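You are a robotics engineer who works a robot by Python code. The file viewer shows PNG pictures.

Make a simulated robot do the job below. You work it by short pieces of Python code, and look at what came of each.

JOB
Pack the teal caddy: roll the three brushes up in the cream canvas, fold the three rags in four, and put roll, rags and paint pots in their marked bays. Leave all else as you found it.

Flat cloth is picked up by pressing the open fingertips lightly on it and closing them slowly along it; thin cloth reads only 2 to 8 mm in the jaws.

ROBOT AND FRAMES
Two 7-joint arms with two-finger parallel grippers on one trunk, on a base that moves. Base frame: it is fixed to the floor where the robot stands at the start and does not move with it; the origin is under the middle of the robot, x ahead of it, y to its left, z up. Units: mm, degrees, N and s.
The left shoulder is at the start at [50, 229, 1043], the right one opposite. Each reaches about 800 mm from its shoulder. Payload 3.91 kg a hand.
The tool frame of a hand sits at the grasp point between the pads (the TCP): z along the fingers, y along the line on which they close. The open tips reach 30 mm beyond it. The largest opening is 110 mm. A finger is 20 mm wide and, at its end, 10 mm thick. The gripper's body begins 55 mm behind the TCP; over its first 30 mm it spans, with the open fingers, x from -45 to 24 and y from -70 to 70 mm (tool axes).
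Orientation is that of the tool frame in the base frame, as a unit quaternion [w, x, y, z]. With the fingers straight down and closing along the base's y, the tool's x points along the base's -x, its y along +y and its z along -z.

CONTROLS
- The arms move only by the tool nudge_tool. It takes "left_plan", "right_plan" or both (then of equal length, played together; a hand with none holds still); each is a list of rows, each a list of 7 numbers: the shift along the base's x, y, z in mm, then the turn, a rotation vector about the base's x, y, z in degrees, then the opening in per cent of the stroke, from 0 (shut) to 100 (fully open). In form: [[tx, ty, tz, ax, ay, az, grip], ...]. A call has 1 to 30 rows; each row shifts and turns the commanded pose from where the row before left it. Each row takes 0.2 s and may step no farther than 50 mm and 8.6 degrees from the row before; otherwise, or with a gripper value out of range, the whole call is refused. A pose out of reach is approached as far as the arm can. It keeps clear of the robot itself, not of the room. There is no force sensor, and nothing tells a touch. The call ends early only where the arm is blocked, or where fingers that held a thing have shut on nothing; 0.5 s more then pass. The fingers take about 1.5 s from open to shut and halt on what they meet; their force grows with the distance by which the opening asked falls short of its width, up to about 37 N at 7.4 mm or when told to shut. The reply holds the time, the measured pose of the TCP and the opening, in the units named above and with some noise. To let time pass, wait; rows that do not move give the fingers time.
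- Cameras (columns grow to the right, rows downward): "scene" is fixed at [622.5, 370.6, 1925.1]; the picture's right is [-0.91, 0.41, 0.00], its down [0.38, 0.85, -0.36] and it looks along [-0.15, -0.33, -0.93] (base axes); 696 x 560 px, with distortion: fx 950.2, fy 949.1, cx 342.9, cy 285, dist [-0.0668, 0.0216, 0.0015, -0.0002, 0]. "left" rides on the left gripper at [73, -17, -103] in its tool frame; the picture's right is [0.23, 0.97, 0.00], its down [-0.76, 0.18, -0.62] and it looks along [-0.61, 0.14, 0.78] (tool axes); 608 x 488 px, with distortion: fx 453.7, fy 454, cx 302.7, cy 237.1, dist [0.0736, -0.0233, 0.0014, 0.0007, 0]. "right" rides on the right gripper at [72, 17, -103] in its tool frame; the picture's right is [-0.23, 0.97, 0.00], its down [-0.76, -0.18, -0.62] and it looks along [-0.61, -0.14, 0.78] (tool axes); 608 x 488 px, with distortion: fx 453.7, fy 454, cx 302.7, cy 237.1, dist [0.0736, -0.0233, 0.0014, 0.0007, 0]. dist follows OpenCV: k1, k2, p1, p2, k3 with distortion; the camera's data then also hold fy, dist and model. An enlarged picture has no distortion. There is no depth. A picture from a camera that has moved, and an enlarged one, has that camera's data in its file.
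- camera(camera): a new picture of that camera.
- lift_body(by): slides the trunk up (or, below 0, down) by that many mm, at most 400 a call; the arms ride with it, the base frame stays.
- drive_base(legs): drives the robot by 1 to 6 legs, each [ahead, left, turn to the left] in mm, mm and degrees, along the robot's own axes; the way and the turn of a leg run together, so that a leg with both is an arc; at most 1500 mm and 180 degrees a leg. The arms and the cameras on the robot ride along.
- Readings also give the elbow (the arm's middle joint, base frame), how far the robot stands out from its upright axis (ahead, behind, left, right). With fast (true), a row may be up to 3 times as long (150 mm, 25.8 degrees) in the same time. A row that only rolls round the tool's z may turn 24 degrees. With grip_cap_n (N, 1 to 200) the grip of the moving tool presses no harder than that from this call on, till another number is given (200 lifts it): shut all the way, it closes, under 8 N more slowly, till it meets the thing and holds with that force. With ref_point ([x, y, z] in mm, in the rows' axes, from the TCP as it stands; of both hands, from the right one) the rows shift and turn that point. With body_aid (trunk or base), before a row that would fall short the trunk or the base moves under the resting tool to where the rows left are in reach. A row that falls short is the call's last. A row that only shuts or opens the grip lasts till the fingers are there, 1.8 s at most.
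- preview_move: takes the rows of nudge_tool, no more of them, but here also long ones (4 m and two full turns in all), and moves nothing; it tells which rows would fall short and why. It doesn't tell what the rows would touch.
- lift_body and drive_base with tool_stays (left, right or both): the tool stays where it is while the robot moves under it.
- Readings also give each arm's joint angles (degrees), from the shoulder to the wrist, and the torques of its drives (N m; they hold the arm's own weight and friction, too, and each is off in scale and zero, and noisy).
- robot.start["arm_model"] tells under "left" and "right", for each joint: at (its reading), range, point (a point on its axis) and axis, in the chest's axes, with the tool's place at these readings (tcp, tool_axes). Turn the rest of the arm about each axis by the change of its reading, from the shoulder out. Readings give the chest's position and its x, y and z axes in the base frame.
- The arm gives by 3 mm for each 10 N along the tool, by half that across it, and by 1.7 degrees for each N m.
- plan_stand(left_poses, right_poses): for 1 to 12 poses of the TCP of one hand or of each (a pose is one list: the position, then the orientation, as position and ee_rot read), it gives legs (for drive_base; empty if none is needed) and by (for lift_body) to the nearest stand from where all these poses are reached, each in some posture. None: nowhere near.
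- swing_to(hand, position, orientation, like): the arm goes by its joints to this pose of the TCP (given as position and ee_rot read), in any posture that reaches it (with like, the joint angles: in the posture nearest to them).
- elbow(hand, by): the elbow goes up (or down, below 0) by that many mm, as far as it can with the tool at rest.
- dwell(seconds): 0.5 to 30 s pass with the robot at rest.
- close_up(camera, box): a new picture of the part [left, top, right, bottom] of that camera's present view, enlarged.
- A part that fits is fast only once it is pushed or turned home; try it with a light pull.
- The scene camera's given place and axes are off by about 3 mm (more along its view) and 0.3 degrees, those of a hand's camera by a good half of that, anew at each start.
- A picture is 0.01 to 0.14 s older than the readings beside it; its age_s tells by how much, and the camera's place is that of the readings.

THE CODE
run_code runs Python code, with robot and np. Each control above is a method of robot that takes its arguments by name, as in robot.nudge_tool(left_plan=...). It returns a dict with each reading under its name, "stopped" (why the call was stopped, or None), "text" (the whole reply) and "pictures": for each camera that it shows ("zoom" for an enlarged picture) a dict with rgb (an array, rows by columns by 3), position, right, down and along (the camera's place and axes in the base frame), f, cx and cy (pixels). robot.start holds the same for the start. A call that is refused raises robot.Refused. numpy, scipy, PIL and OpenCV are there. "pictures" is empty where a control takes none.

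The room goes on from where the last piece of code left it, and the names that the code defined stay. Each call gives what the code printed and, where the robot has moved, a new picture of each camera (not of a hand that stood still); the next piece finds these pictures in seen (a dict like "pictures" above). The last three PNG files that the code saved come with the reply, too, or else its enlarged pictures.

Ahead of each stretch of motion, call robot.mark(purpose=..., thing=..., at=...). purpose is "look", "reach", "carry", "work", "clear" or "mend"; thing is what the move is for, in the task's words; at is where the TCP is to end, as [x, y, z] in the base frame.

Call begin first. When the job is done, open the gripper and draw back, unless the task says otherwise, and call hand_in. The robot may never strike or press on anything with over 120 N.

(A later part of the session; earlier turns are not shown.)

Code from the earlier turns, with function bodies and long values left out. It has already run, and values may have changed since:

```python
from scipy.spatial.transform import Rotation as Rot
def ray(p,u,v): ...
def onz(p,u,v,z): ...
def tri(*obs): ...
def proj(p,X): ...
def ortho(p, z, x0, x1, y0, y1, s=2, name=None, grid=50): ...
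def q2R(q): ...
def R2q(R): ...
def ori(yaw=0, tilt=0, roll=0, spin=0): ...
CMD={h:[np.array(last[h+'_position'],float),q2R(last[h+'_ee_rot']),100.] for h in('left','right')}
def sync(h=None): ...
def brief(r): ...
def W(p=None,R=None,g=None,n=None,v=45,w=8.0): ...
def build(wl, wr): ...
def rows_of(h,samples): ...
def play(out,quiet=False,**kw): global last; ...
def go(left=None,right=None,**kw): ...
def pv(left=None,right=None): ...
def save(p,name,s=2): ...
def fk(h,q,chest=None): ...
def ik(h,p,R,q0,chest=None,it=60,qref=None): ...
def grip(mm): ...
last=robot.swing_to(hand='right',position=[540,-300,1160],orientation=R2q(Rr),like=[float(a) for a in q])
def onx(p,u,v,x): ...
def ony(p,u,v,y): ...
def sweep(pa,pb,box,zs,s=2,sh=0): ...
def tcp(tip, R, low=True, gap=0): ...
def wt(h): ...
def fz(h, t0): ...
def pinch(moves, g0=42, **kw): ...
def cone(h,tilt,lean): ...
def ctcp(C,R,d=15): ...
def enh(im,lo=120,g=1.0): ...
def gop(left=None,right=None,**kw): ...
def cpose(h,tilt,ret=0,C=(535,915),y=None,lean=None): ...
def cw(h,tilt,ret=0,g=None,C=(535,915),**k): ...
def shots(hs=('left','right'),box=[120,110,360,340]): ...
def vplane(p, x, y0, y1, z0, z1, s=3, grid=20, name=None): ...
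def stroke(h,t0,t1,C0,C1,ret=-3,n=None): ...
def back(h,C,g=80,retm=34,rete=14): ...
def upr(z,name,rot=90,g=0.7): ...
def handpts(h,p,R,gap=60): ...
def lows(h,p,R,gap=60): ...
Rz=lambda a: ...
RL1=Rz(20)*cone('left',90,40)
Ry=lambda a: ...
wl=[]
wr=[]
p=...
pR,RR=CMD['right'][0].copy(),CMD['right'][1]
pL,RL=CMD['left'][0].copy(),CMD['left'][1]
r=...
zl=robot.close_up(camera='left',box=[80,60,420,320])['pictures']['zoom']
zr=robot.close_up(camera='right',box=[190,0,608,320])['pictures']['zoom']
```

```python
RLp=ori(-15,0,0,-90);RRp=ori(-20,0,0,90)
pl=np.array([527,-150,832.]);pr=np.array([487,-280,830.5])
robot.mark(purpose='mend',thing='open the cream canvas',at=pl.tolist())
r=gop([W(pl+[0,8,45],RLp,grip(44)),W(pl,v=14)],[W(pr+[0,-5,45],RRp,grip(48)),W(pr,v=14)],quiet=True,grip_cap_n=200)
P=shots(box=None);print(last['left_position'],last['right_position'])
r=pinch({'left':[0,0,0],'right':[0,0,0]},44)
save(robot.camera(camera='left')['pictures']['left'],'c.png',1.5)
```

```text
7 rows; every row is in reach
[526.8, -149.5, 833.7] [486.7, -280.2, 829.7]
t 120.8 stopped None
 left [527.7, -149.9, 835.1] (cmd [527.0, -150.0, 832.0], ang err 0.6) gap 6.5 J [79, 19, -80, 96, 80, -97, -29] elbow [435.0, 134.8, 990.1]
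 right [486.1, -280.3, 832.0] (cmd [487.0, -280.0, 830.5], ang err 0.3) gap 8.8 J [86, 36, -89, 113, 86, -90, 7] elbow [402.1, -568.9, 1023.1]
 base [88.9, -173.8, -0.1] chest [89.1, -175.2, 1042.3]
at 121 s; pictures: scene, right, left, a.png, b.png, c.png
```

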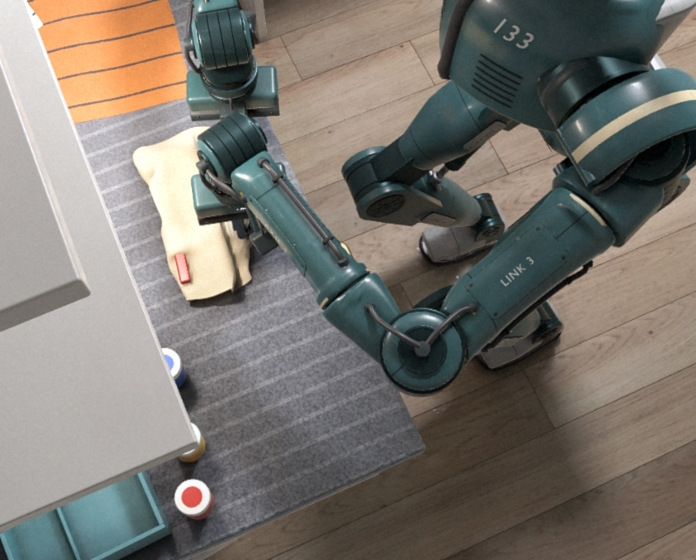

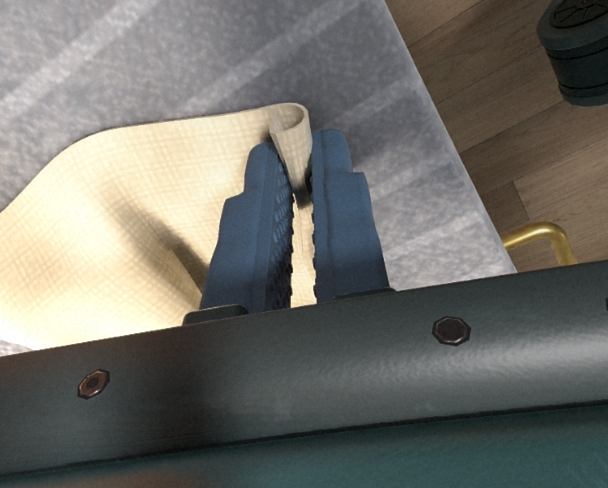

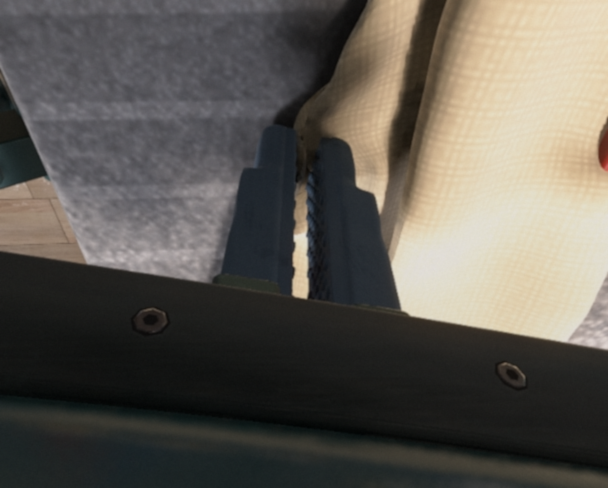

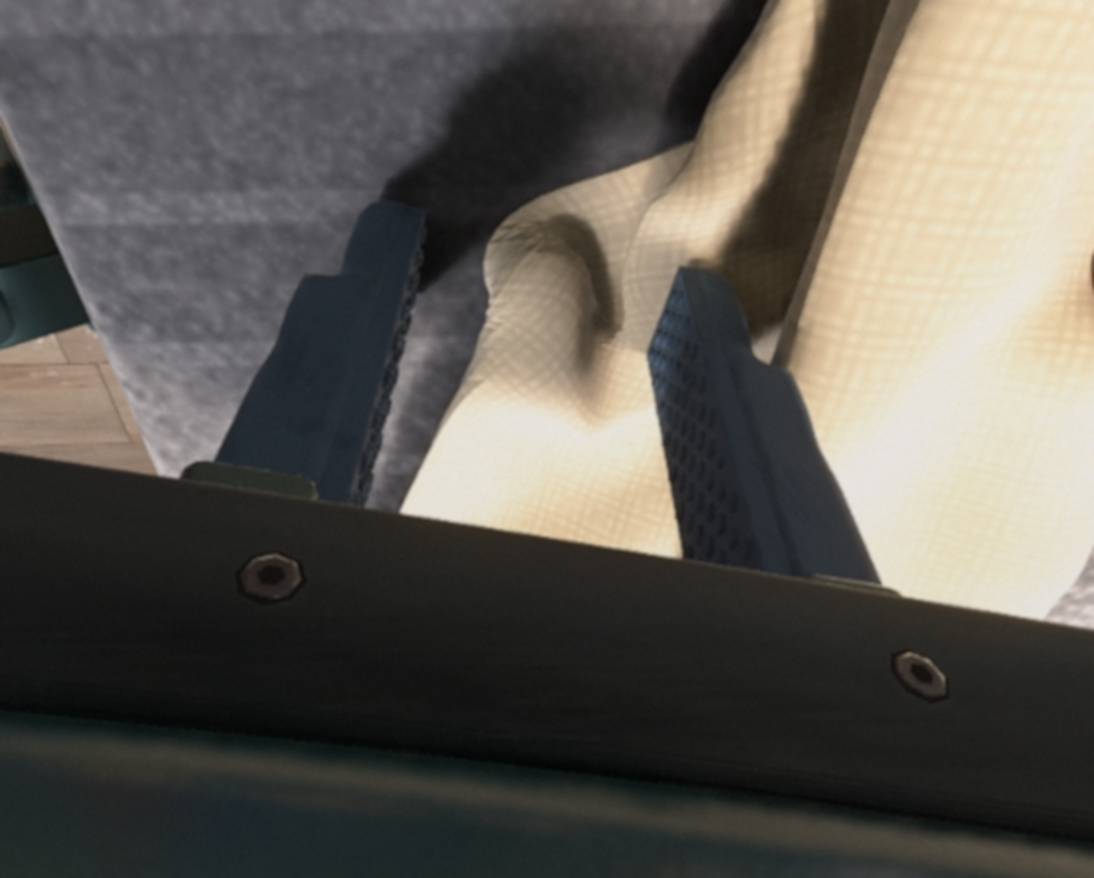

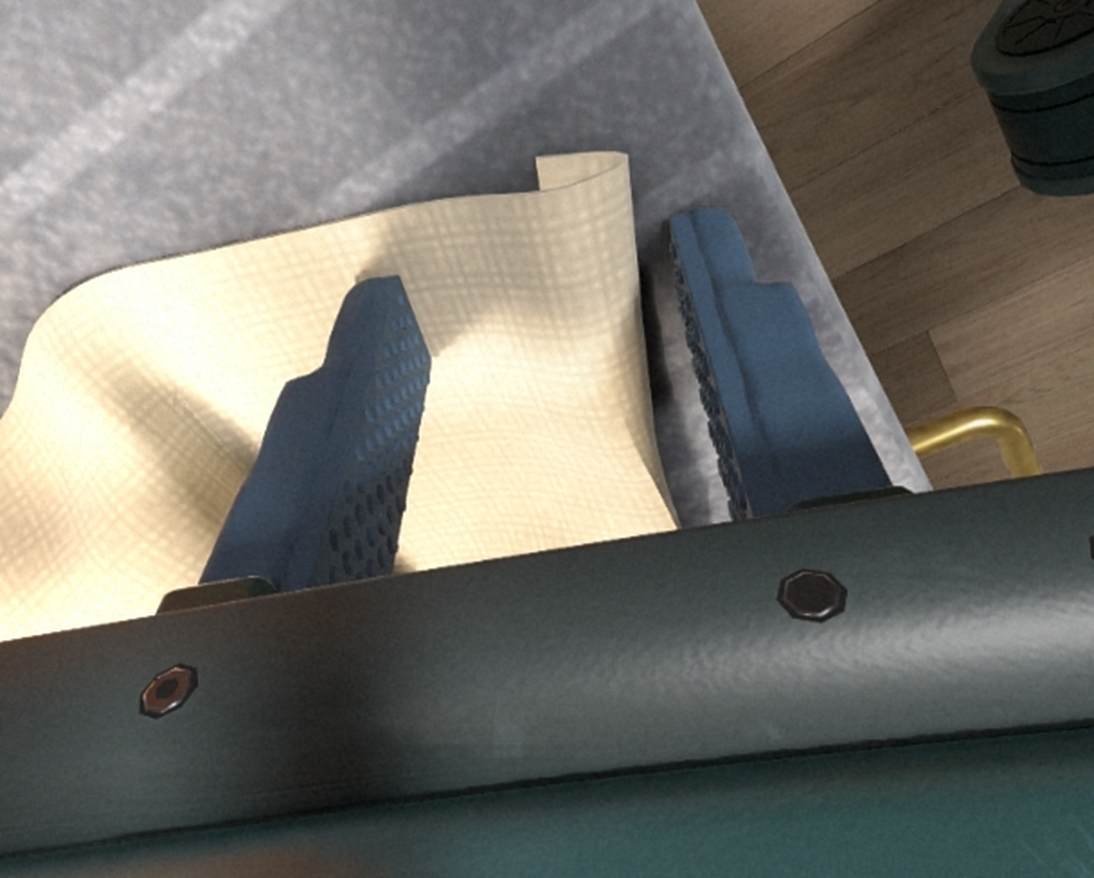

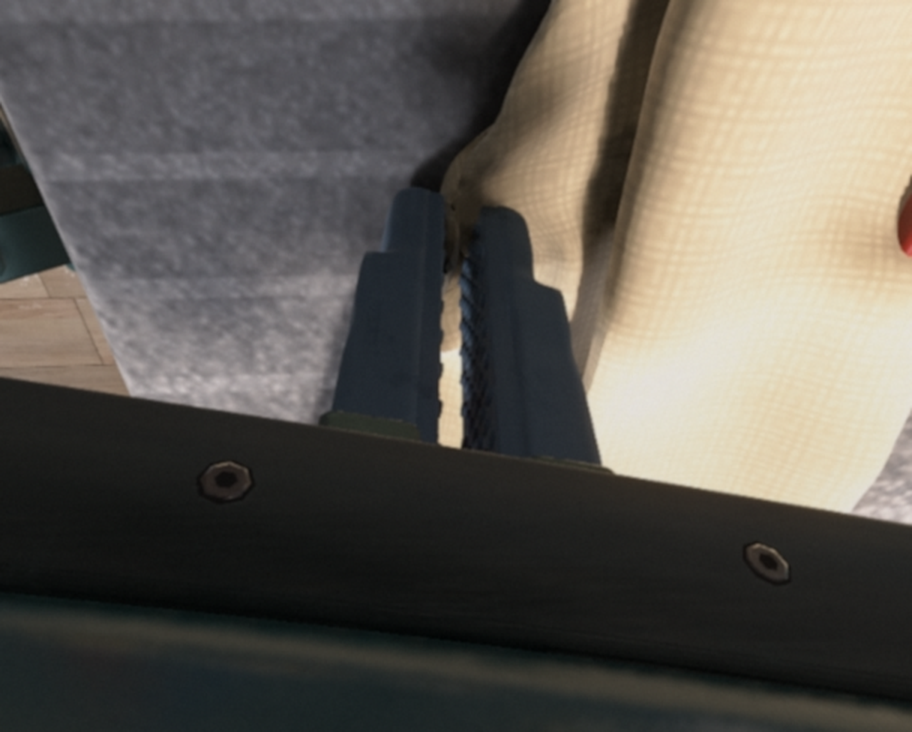

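```python
def tp(tip,R): return np.array(tip,float)-26*R.apply([0,0,1])
def oL(t,y=0,lean=0): return Rz(y)*cone('left',t,lean)
def oR(t,y=0,lean=0): return Rz(y)*cone('right',t,lean)
wl=[W(tp([535,-148,850],oL(5,-12)),oL(5,-12),v=16),W(tp([575,-142,905],oL(15,-8)),oL(15,-8),v=20),W(tp([650,-138,930],oL(28,-4)),oL(28,-4),v=22)]
wr=[W(tp([497,-281,860],oR(5,-16)),oR(5,-16)),W(tp([552,-283,930],oR(15,-8)),oR(15,-8),v=22),W(tp([650,-283,960],oR(28,-4)),oR(28,-4),v=24)]
robot.mark(purpose='mend',thing='open the cream canvas',at=wl[-1]['p'].round().tolist())
r=gop(wl,wr)
if r:P=shots(box=[110,80,360,350])
```

```text
12 rows; every row is in reach
t 123.7 stopped None
 left [637.6, -138.9, 955.1] (cmd [637.8, -137.1, 953.0], ang err 0.3) gap 2.7 J [91, 20, -77, 91, 65, -92, -26] elbow [439.0, 139.0, 1050.9]
 right [637.4, -280.2, 982.5] (cmd [637.8, -282.1, 983.0], ang err 0.5) gap 3.1 J [100, 29, -84, 95, 74, -90, -22] elbow [415.0, -538.0, 1095.9]
 base [88.9, -173.8, -0.1] chest [89.5, -175.2, 1042.7]
at 125 s; pictures: scene, right, left, a.png, b.png, c.png
```

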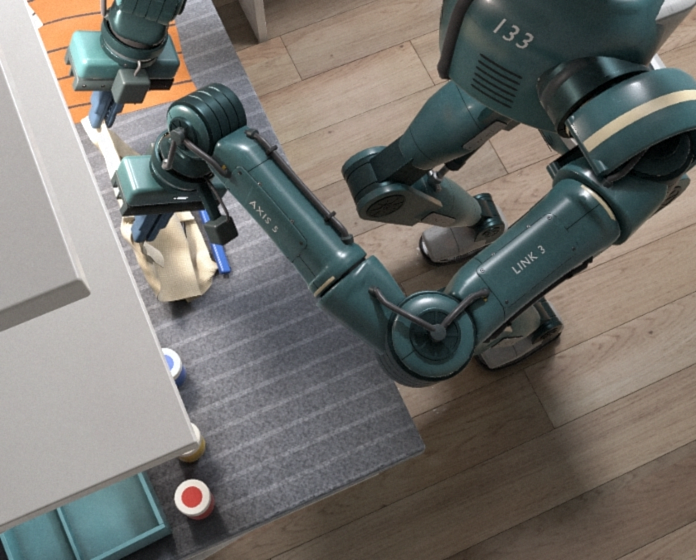

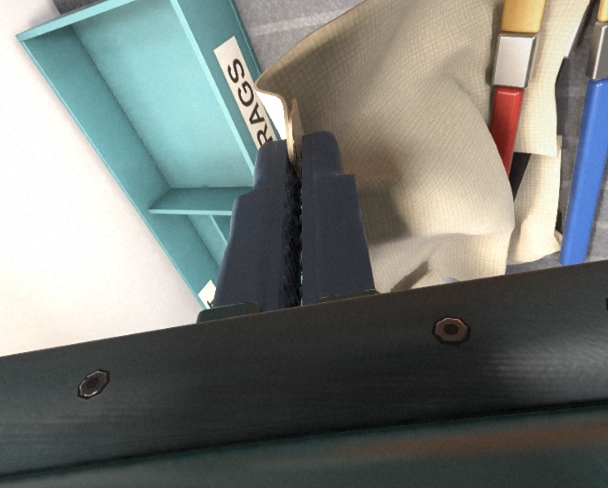

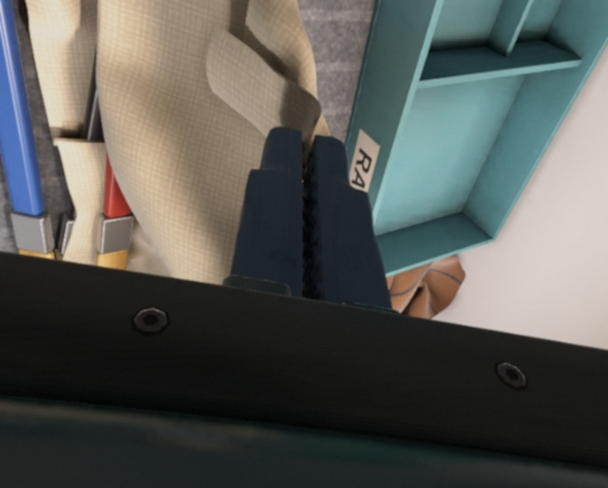

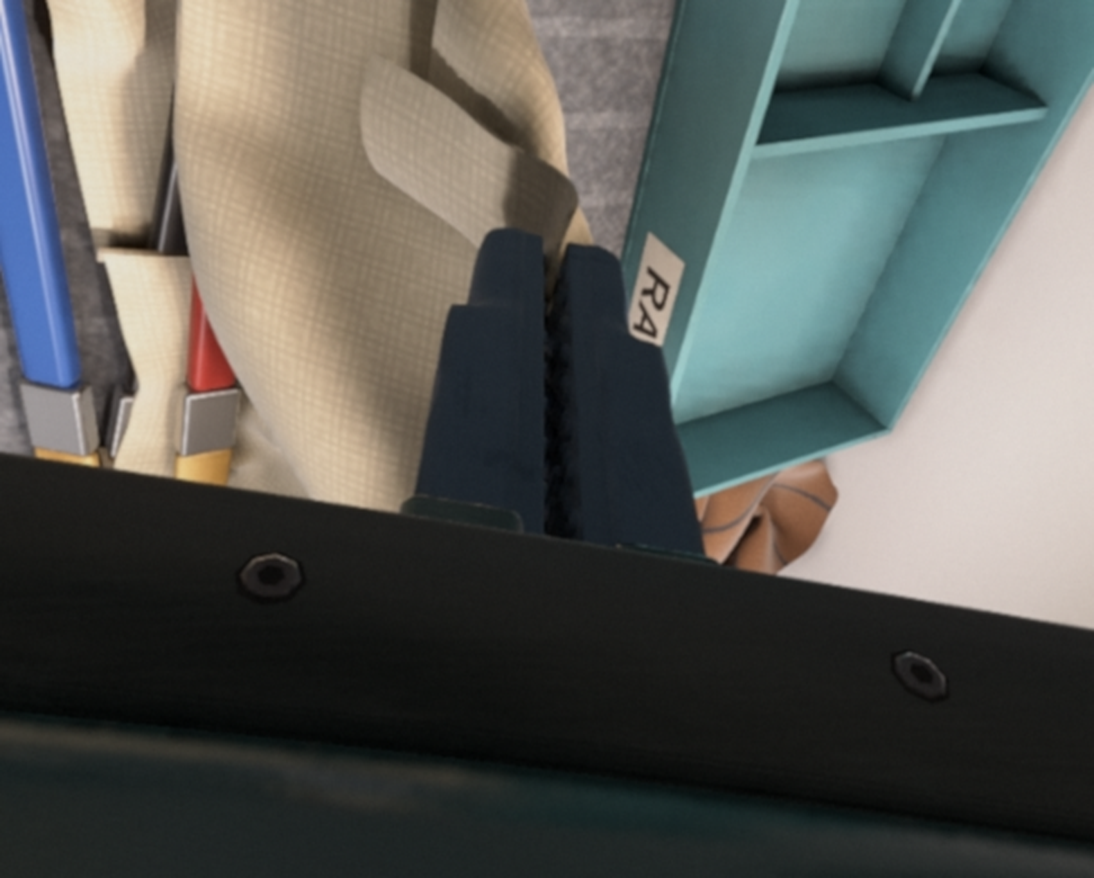

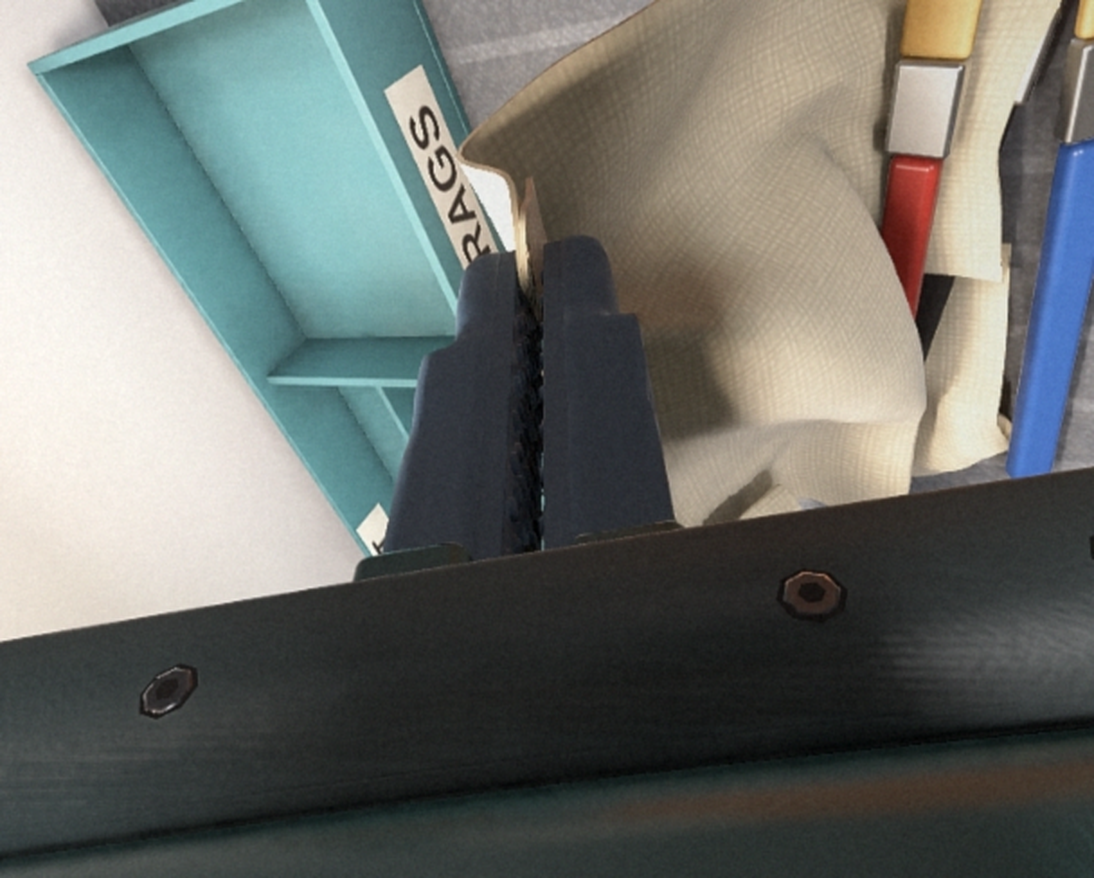

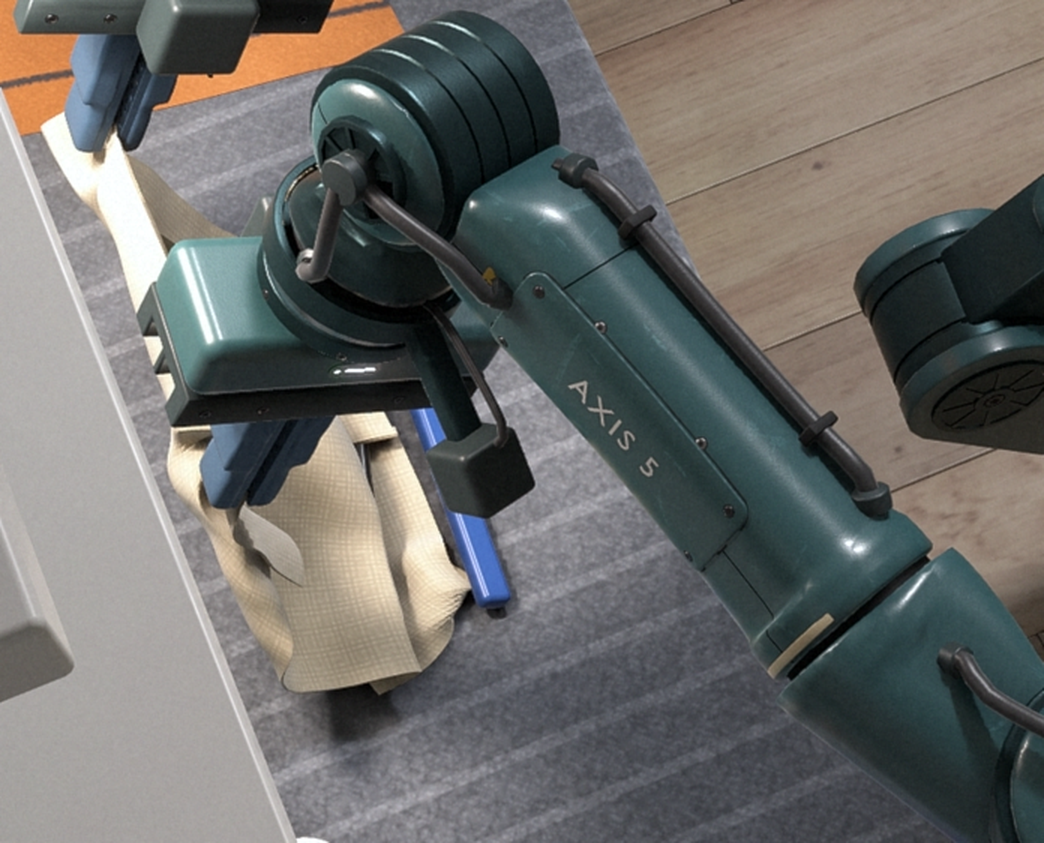

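```python
z=robot.close_up(camera='scene',box=[110,200,240,320])['pictures']['zoom'];save(z,'a.png',1.6)
z=robot.close_up(camera='left',box=[130,0,370,200])['pictures']['zoom'];upr(z,'b.png',180,0.8)
ortho(P['right'],810,500,720,-340,-60,s=4,name='c.png',grid=20);
```

```text
at 125 s; pictures: a.png, b.png, c.png
```

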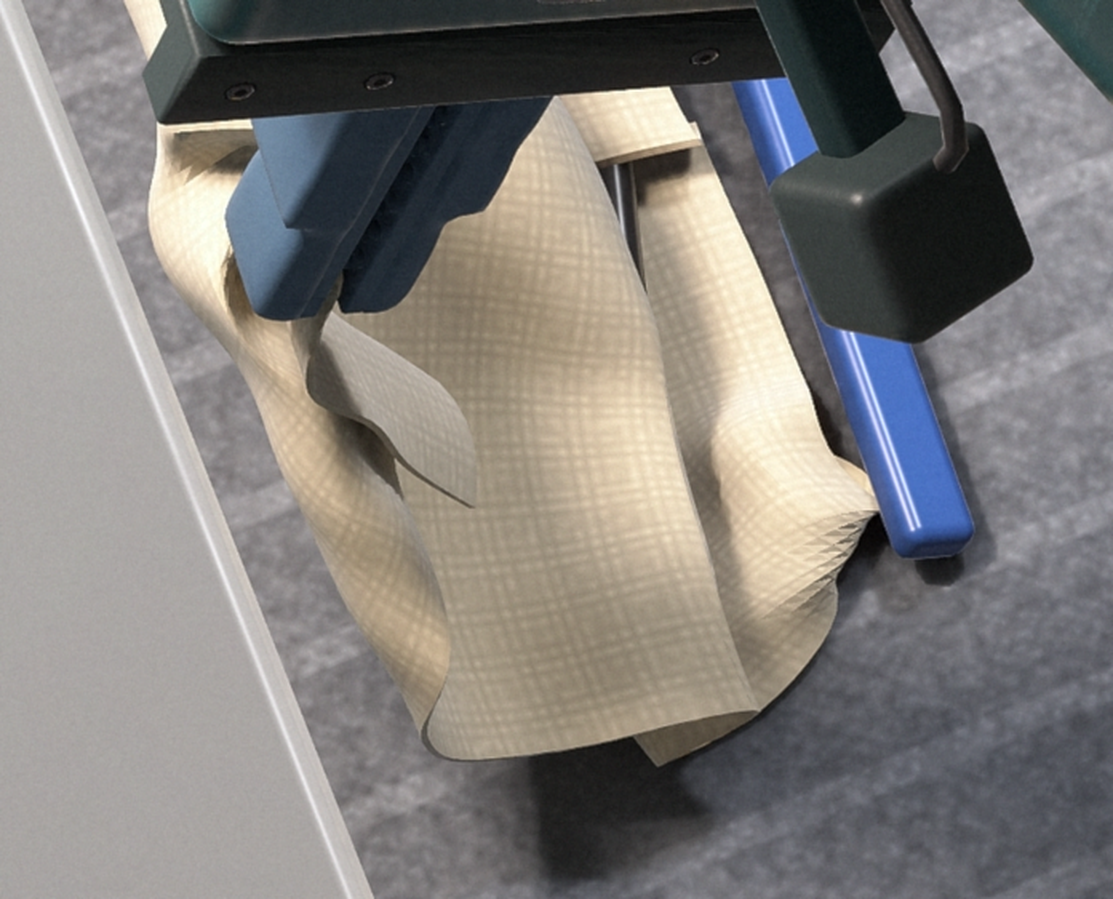

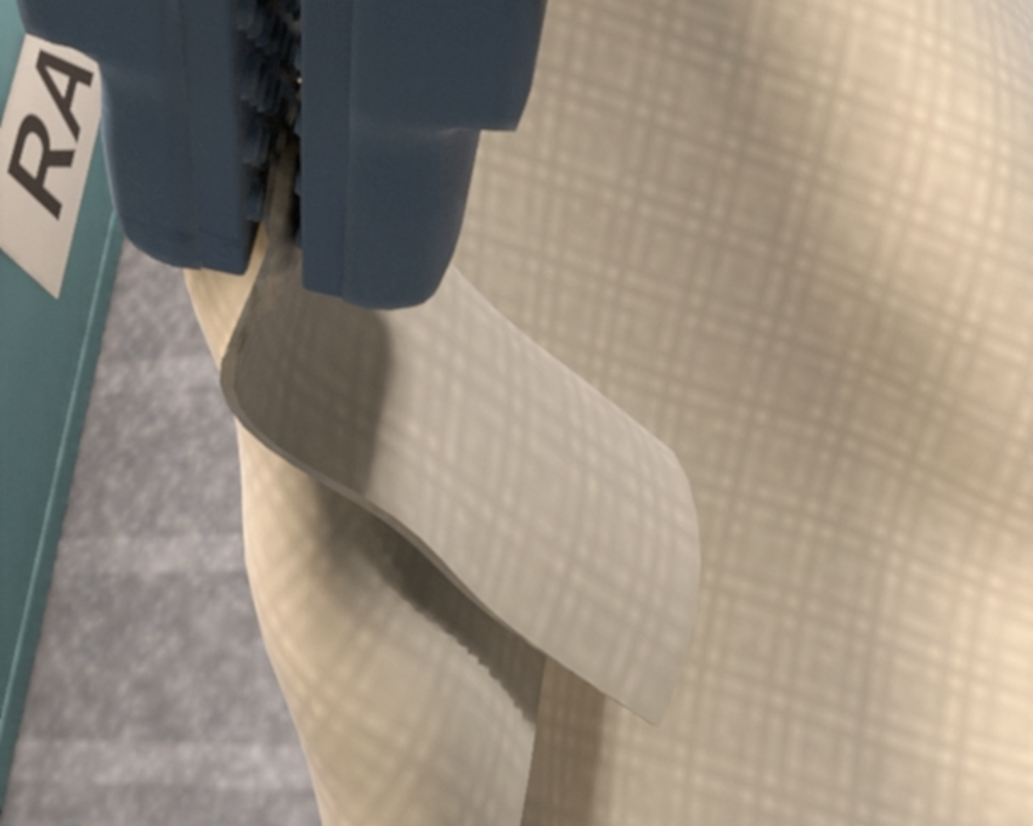

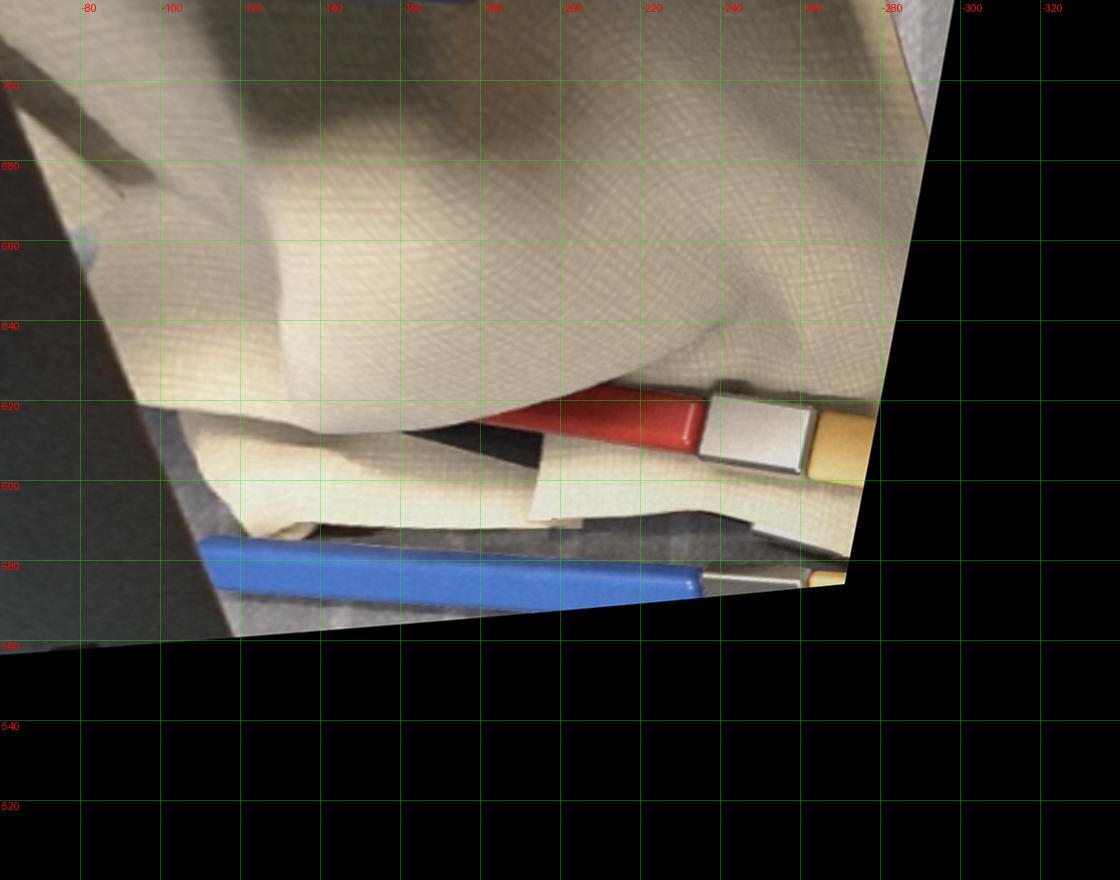

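```python
wl=[W(tp([715,-85,955],oL(35,0)),oL(35,0),v=25),W(tp([775,-82,905],oL(42,0)),oL(42,0),v=25),W(tp([752,-82,860],oL(35,0)),oL(35,0),v=22),W(tp([738,-82,822],oL(28,0)),oL(28,0),v=20)]
wr=[W(tp([735,-290,985],oR(35,0)),oR(35,0),v=30),W(tp([805,-290,925],oR(42,0)),oR(42,0),v=30),W(tp([770,-290,875],oR(35,0)),oR(35,0),v=25),W(tp([752,-290,826],oR(28,0)),oR(28,0),v=25)]
for w,h in((wl,'left'),(wr,'right')):
    for k in w:
        H=handpts(h,k['p'],k['R'],20);print(h,k['p'].round(),{n:(int(v[:,2].min()),int(v[:,0].max()),int(v[:,2].max())) for n,v in H.items()})
robot.mark(purpose='mend',thing='lay the cream canvas out',at=wl[-1]['p'].round().tolist())
r=gop(wl,wr)
if r:P=shots(box=[80,80,330,350])
```

```text
left [700. -85. 976.] {'body': (981, 725, 1102), 'cam': (1034, 645, 1084), 'fing': (941, 732, 1032), 'wrist': (1070, 655, 1197)}
left [758. -82. 924.] {'body': (918, 772, 1047), 'cam': (972, 694, 1023), 'fing': (889, 791, 979), 'wrist': (1002, 694, 1132)}
left [737. -82. 881.] {'body': (886, 762, 1007), 'cam': (939, 682, 989), 'fing': (846, 769, 937), 'wrist': (975, 692, 1102)}
left [726. -82. 845.] {'body': (860, 761, 972), 'cam': (913, 681, 961), 'fing': (810, 755, 901), 'wrist': (953, 699, 1075)}
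right [ 720. -290. 1006.] {'body': (1011, 745, 1132), 'cam': (1064, 665, 1114), 'fing': (971, 752, 1062), 'wrist': (1100, 675, 1227)}
right [ 788. -290.  944.] {'body': (938, 802, 1067), 'cam': (992, 724, 1043), 'fing': (909, 821, 999), 'wrist': (1022, 724, 1152)}
right [ 755. -290.  896.] {'body': (901, 780, 1022), 'cam': (954, 700, 1004), 'fing': (861, 787, 952), 'wrist': (990, 710, 1117)}
right [ 740. -290.  849.] {'body': (864, 775, 976), 'cam': (917, 695, 965), 'fing': (814, 769, 905), 'wrist': (957, 713, 1079)}
13 rows; every row is in reach
t 127.7 stopped None
 left [725.8, -85.7, 846.6] (cmd [725.8, -82.0, 845.0], ang err 0.9) gap 2.7 J [81, 20, -81, 73, 58, -75, -36] elbow [434.9, 141.1, 1000.0]
 right [739.3, -285.1, 850.5] (cmd [739.8, -290.0, 849.0], ang err 0.8) gap 2.0 J [87, 21, -90, 69, 66, -70, -38] elbow [435.1, -498.1, 1027.2]
 base [88.9, -173.8, -0.1] chest [89.4, -175.2, 1042.6]
at 128 s; pictures: scene, right, left, a.png, b.png, c.png
```

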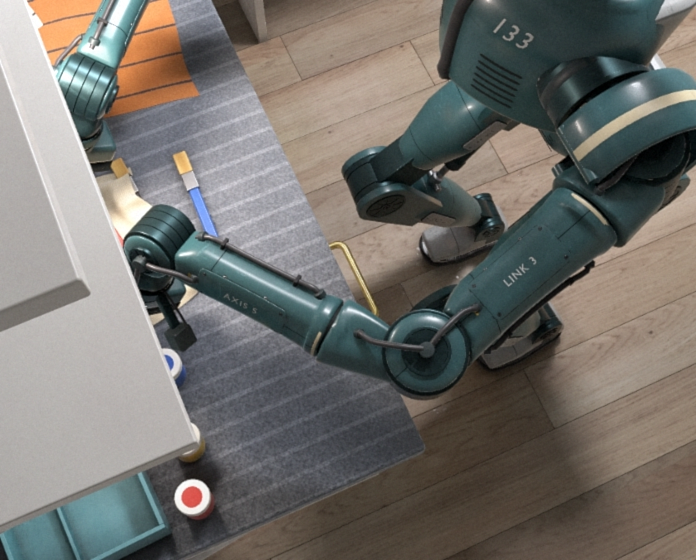

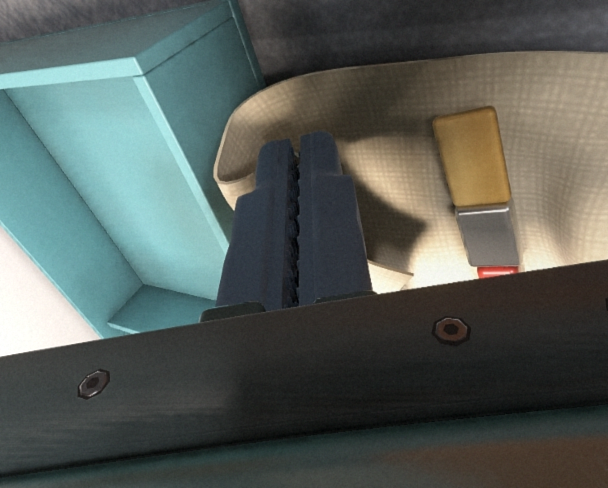

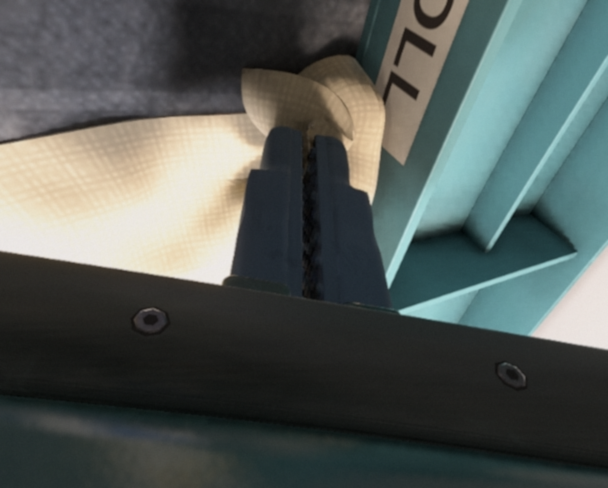

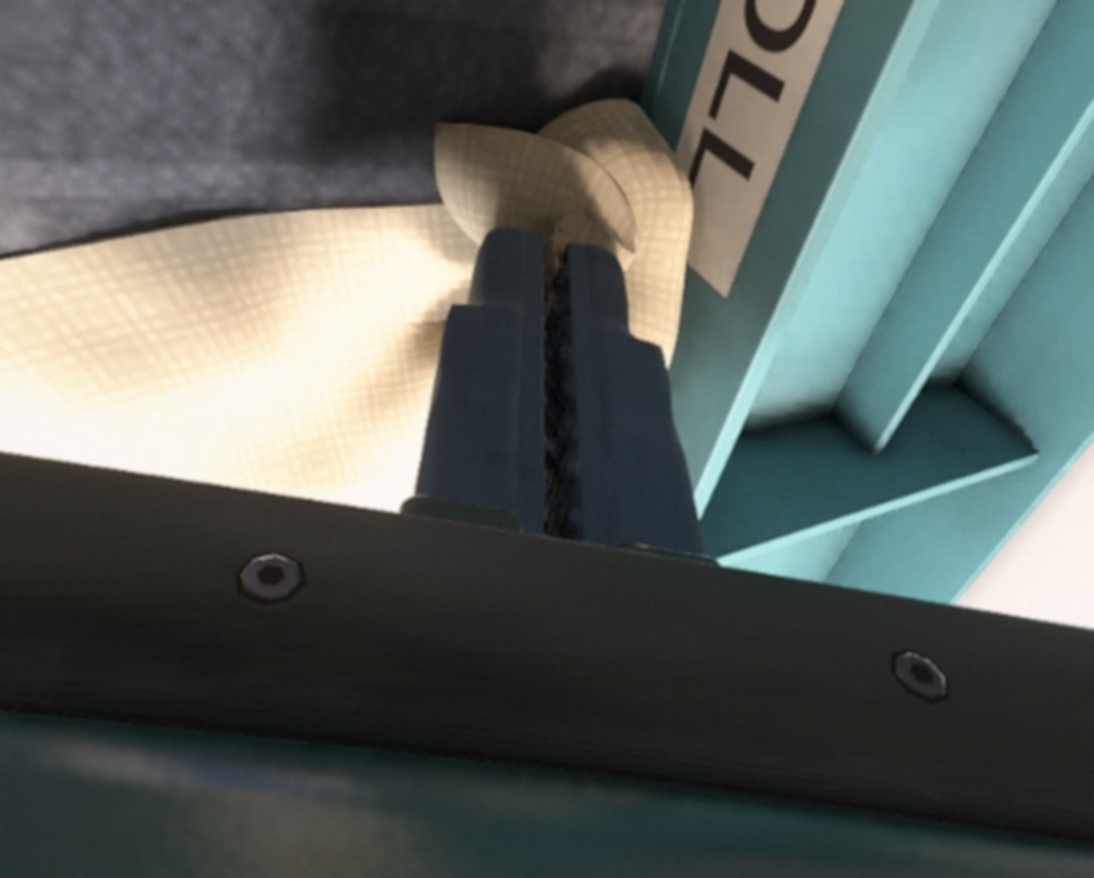

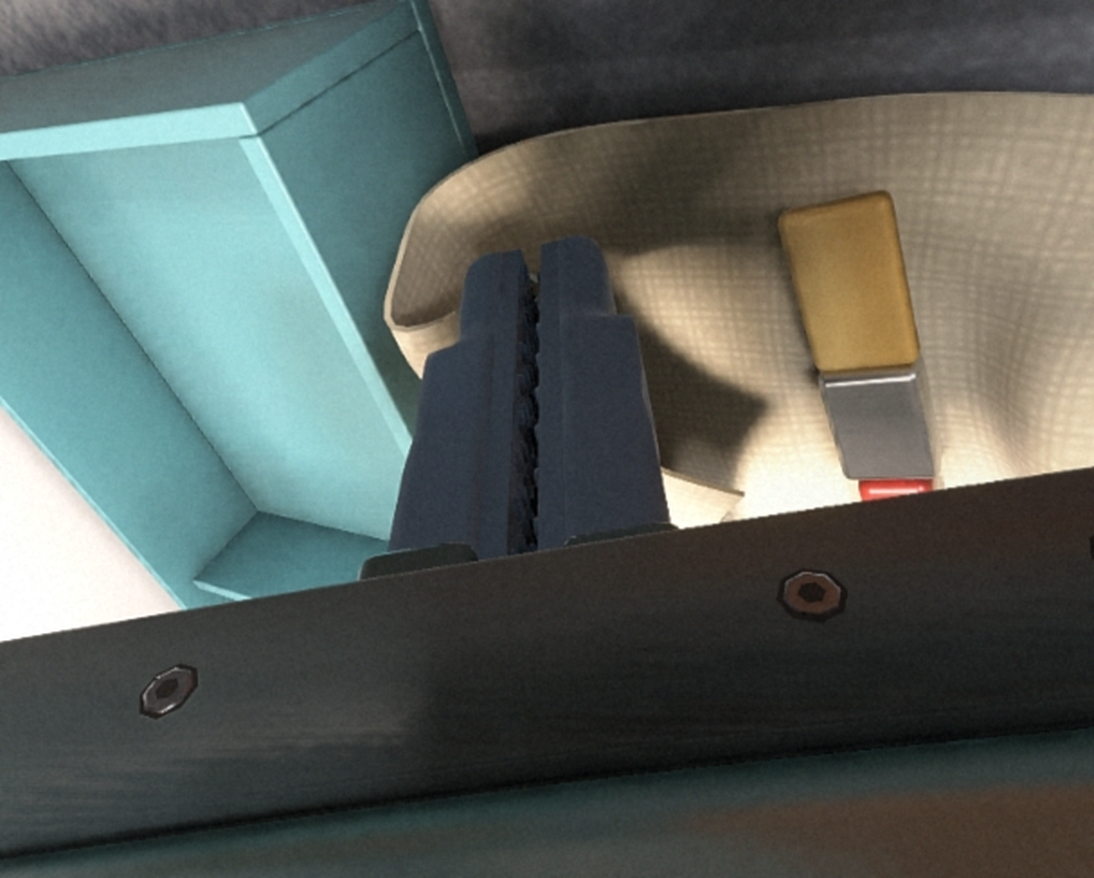

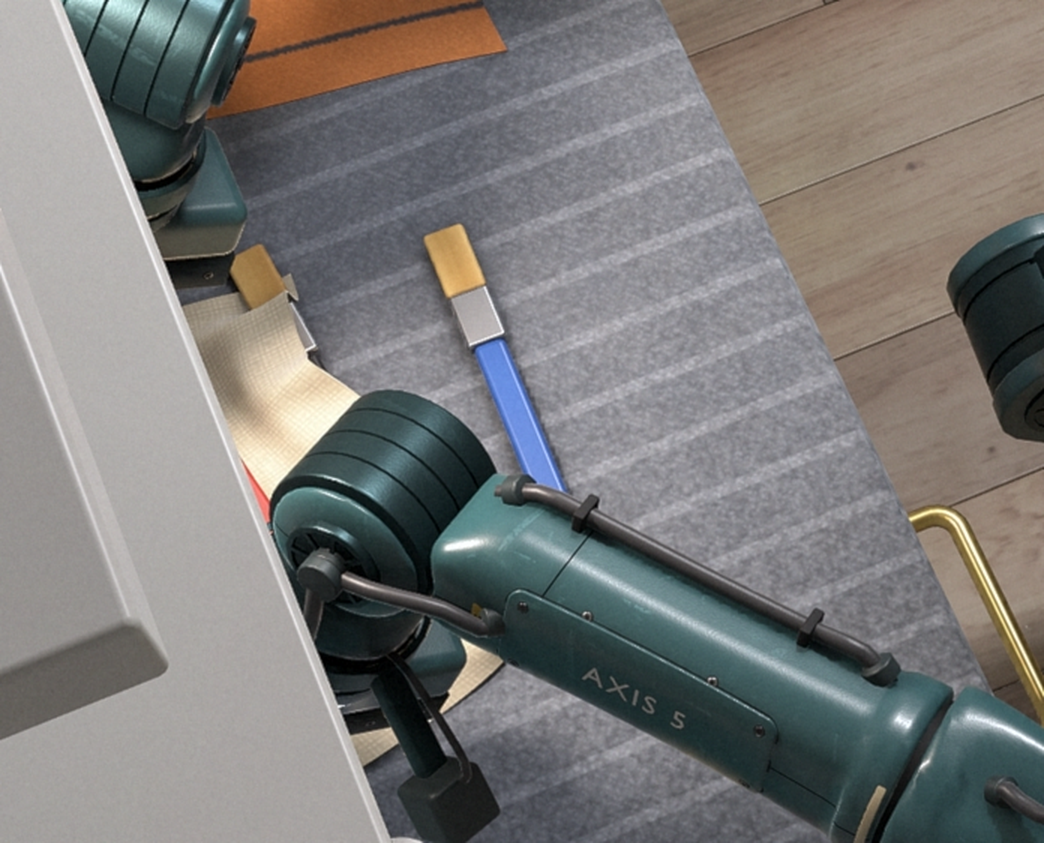

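```python
pL,pR=CMD['left'][0].copy(),CMD['right'][0].copy()
r=go([W(pL+[0,-5,0],g=grip(10)),W(g=grip(22))],[W(pR+[0,6,0],g=grip(10)),W(g=grip(22))],quiet=True)
robot.mark(purpose='clear',thing='cream canvas',at=[640,-50,935])
r=gop([W(pL+[-15,-5,40],oL(20),v=20),W([640,-50,945],oL(10,0,0),grip(30))],[W(pR+[-15,6,40],oR(20),v=20),W([650,-310,945],oR(8,0,0),grip(36))])
P=shots(box=[80,80,330,350])
ortho(P['left'],808,520,800,-340,-20,s=3.5,name='a.png',grid=20);ortho(P['right'],808,520,800,-340,-20,s=3.5,name='b.png',grid=20);ortho(P['z'],808,520,800,-340,-20,s=3.5,name='c.png',grid=20);
```

```text
6 rows; every row is in reach
t 130.1 stopped None
 left [639.9, -50.1, 944.9] (cmd [640.0, -50.0, 945.0], ang err 0.4) gap 30.3 J [90, 27, -74, 82, 80, -100, -37] elbow [425.8, 175.9, 1048.0]
 right [650.2, -310.6, 944.8] (cmd [650.0, -310.0, 945.0], ang err 0.3) gap 36.0 J [97, 27, -83, 77, 87, -96, -40] elbow [422.9, -526.9, 1076.0]
 base [88.9, -173.8, -0.1] chest [90.0, -175.1, 1040.3]
at 130 s; pictures: scene, right, left, a.png, b.png, c.png
```

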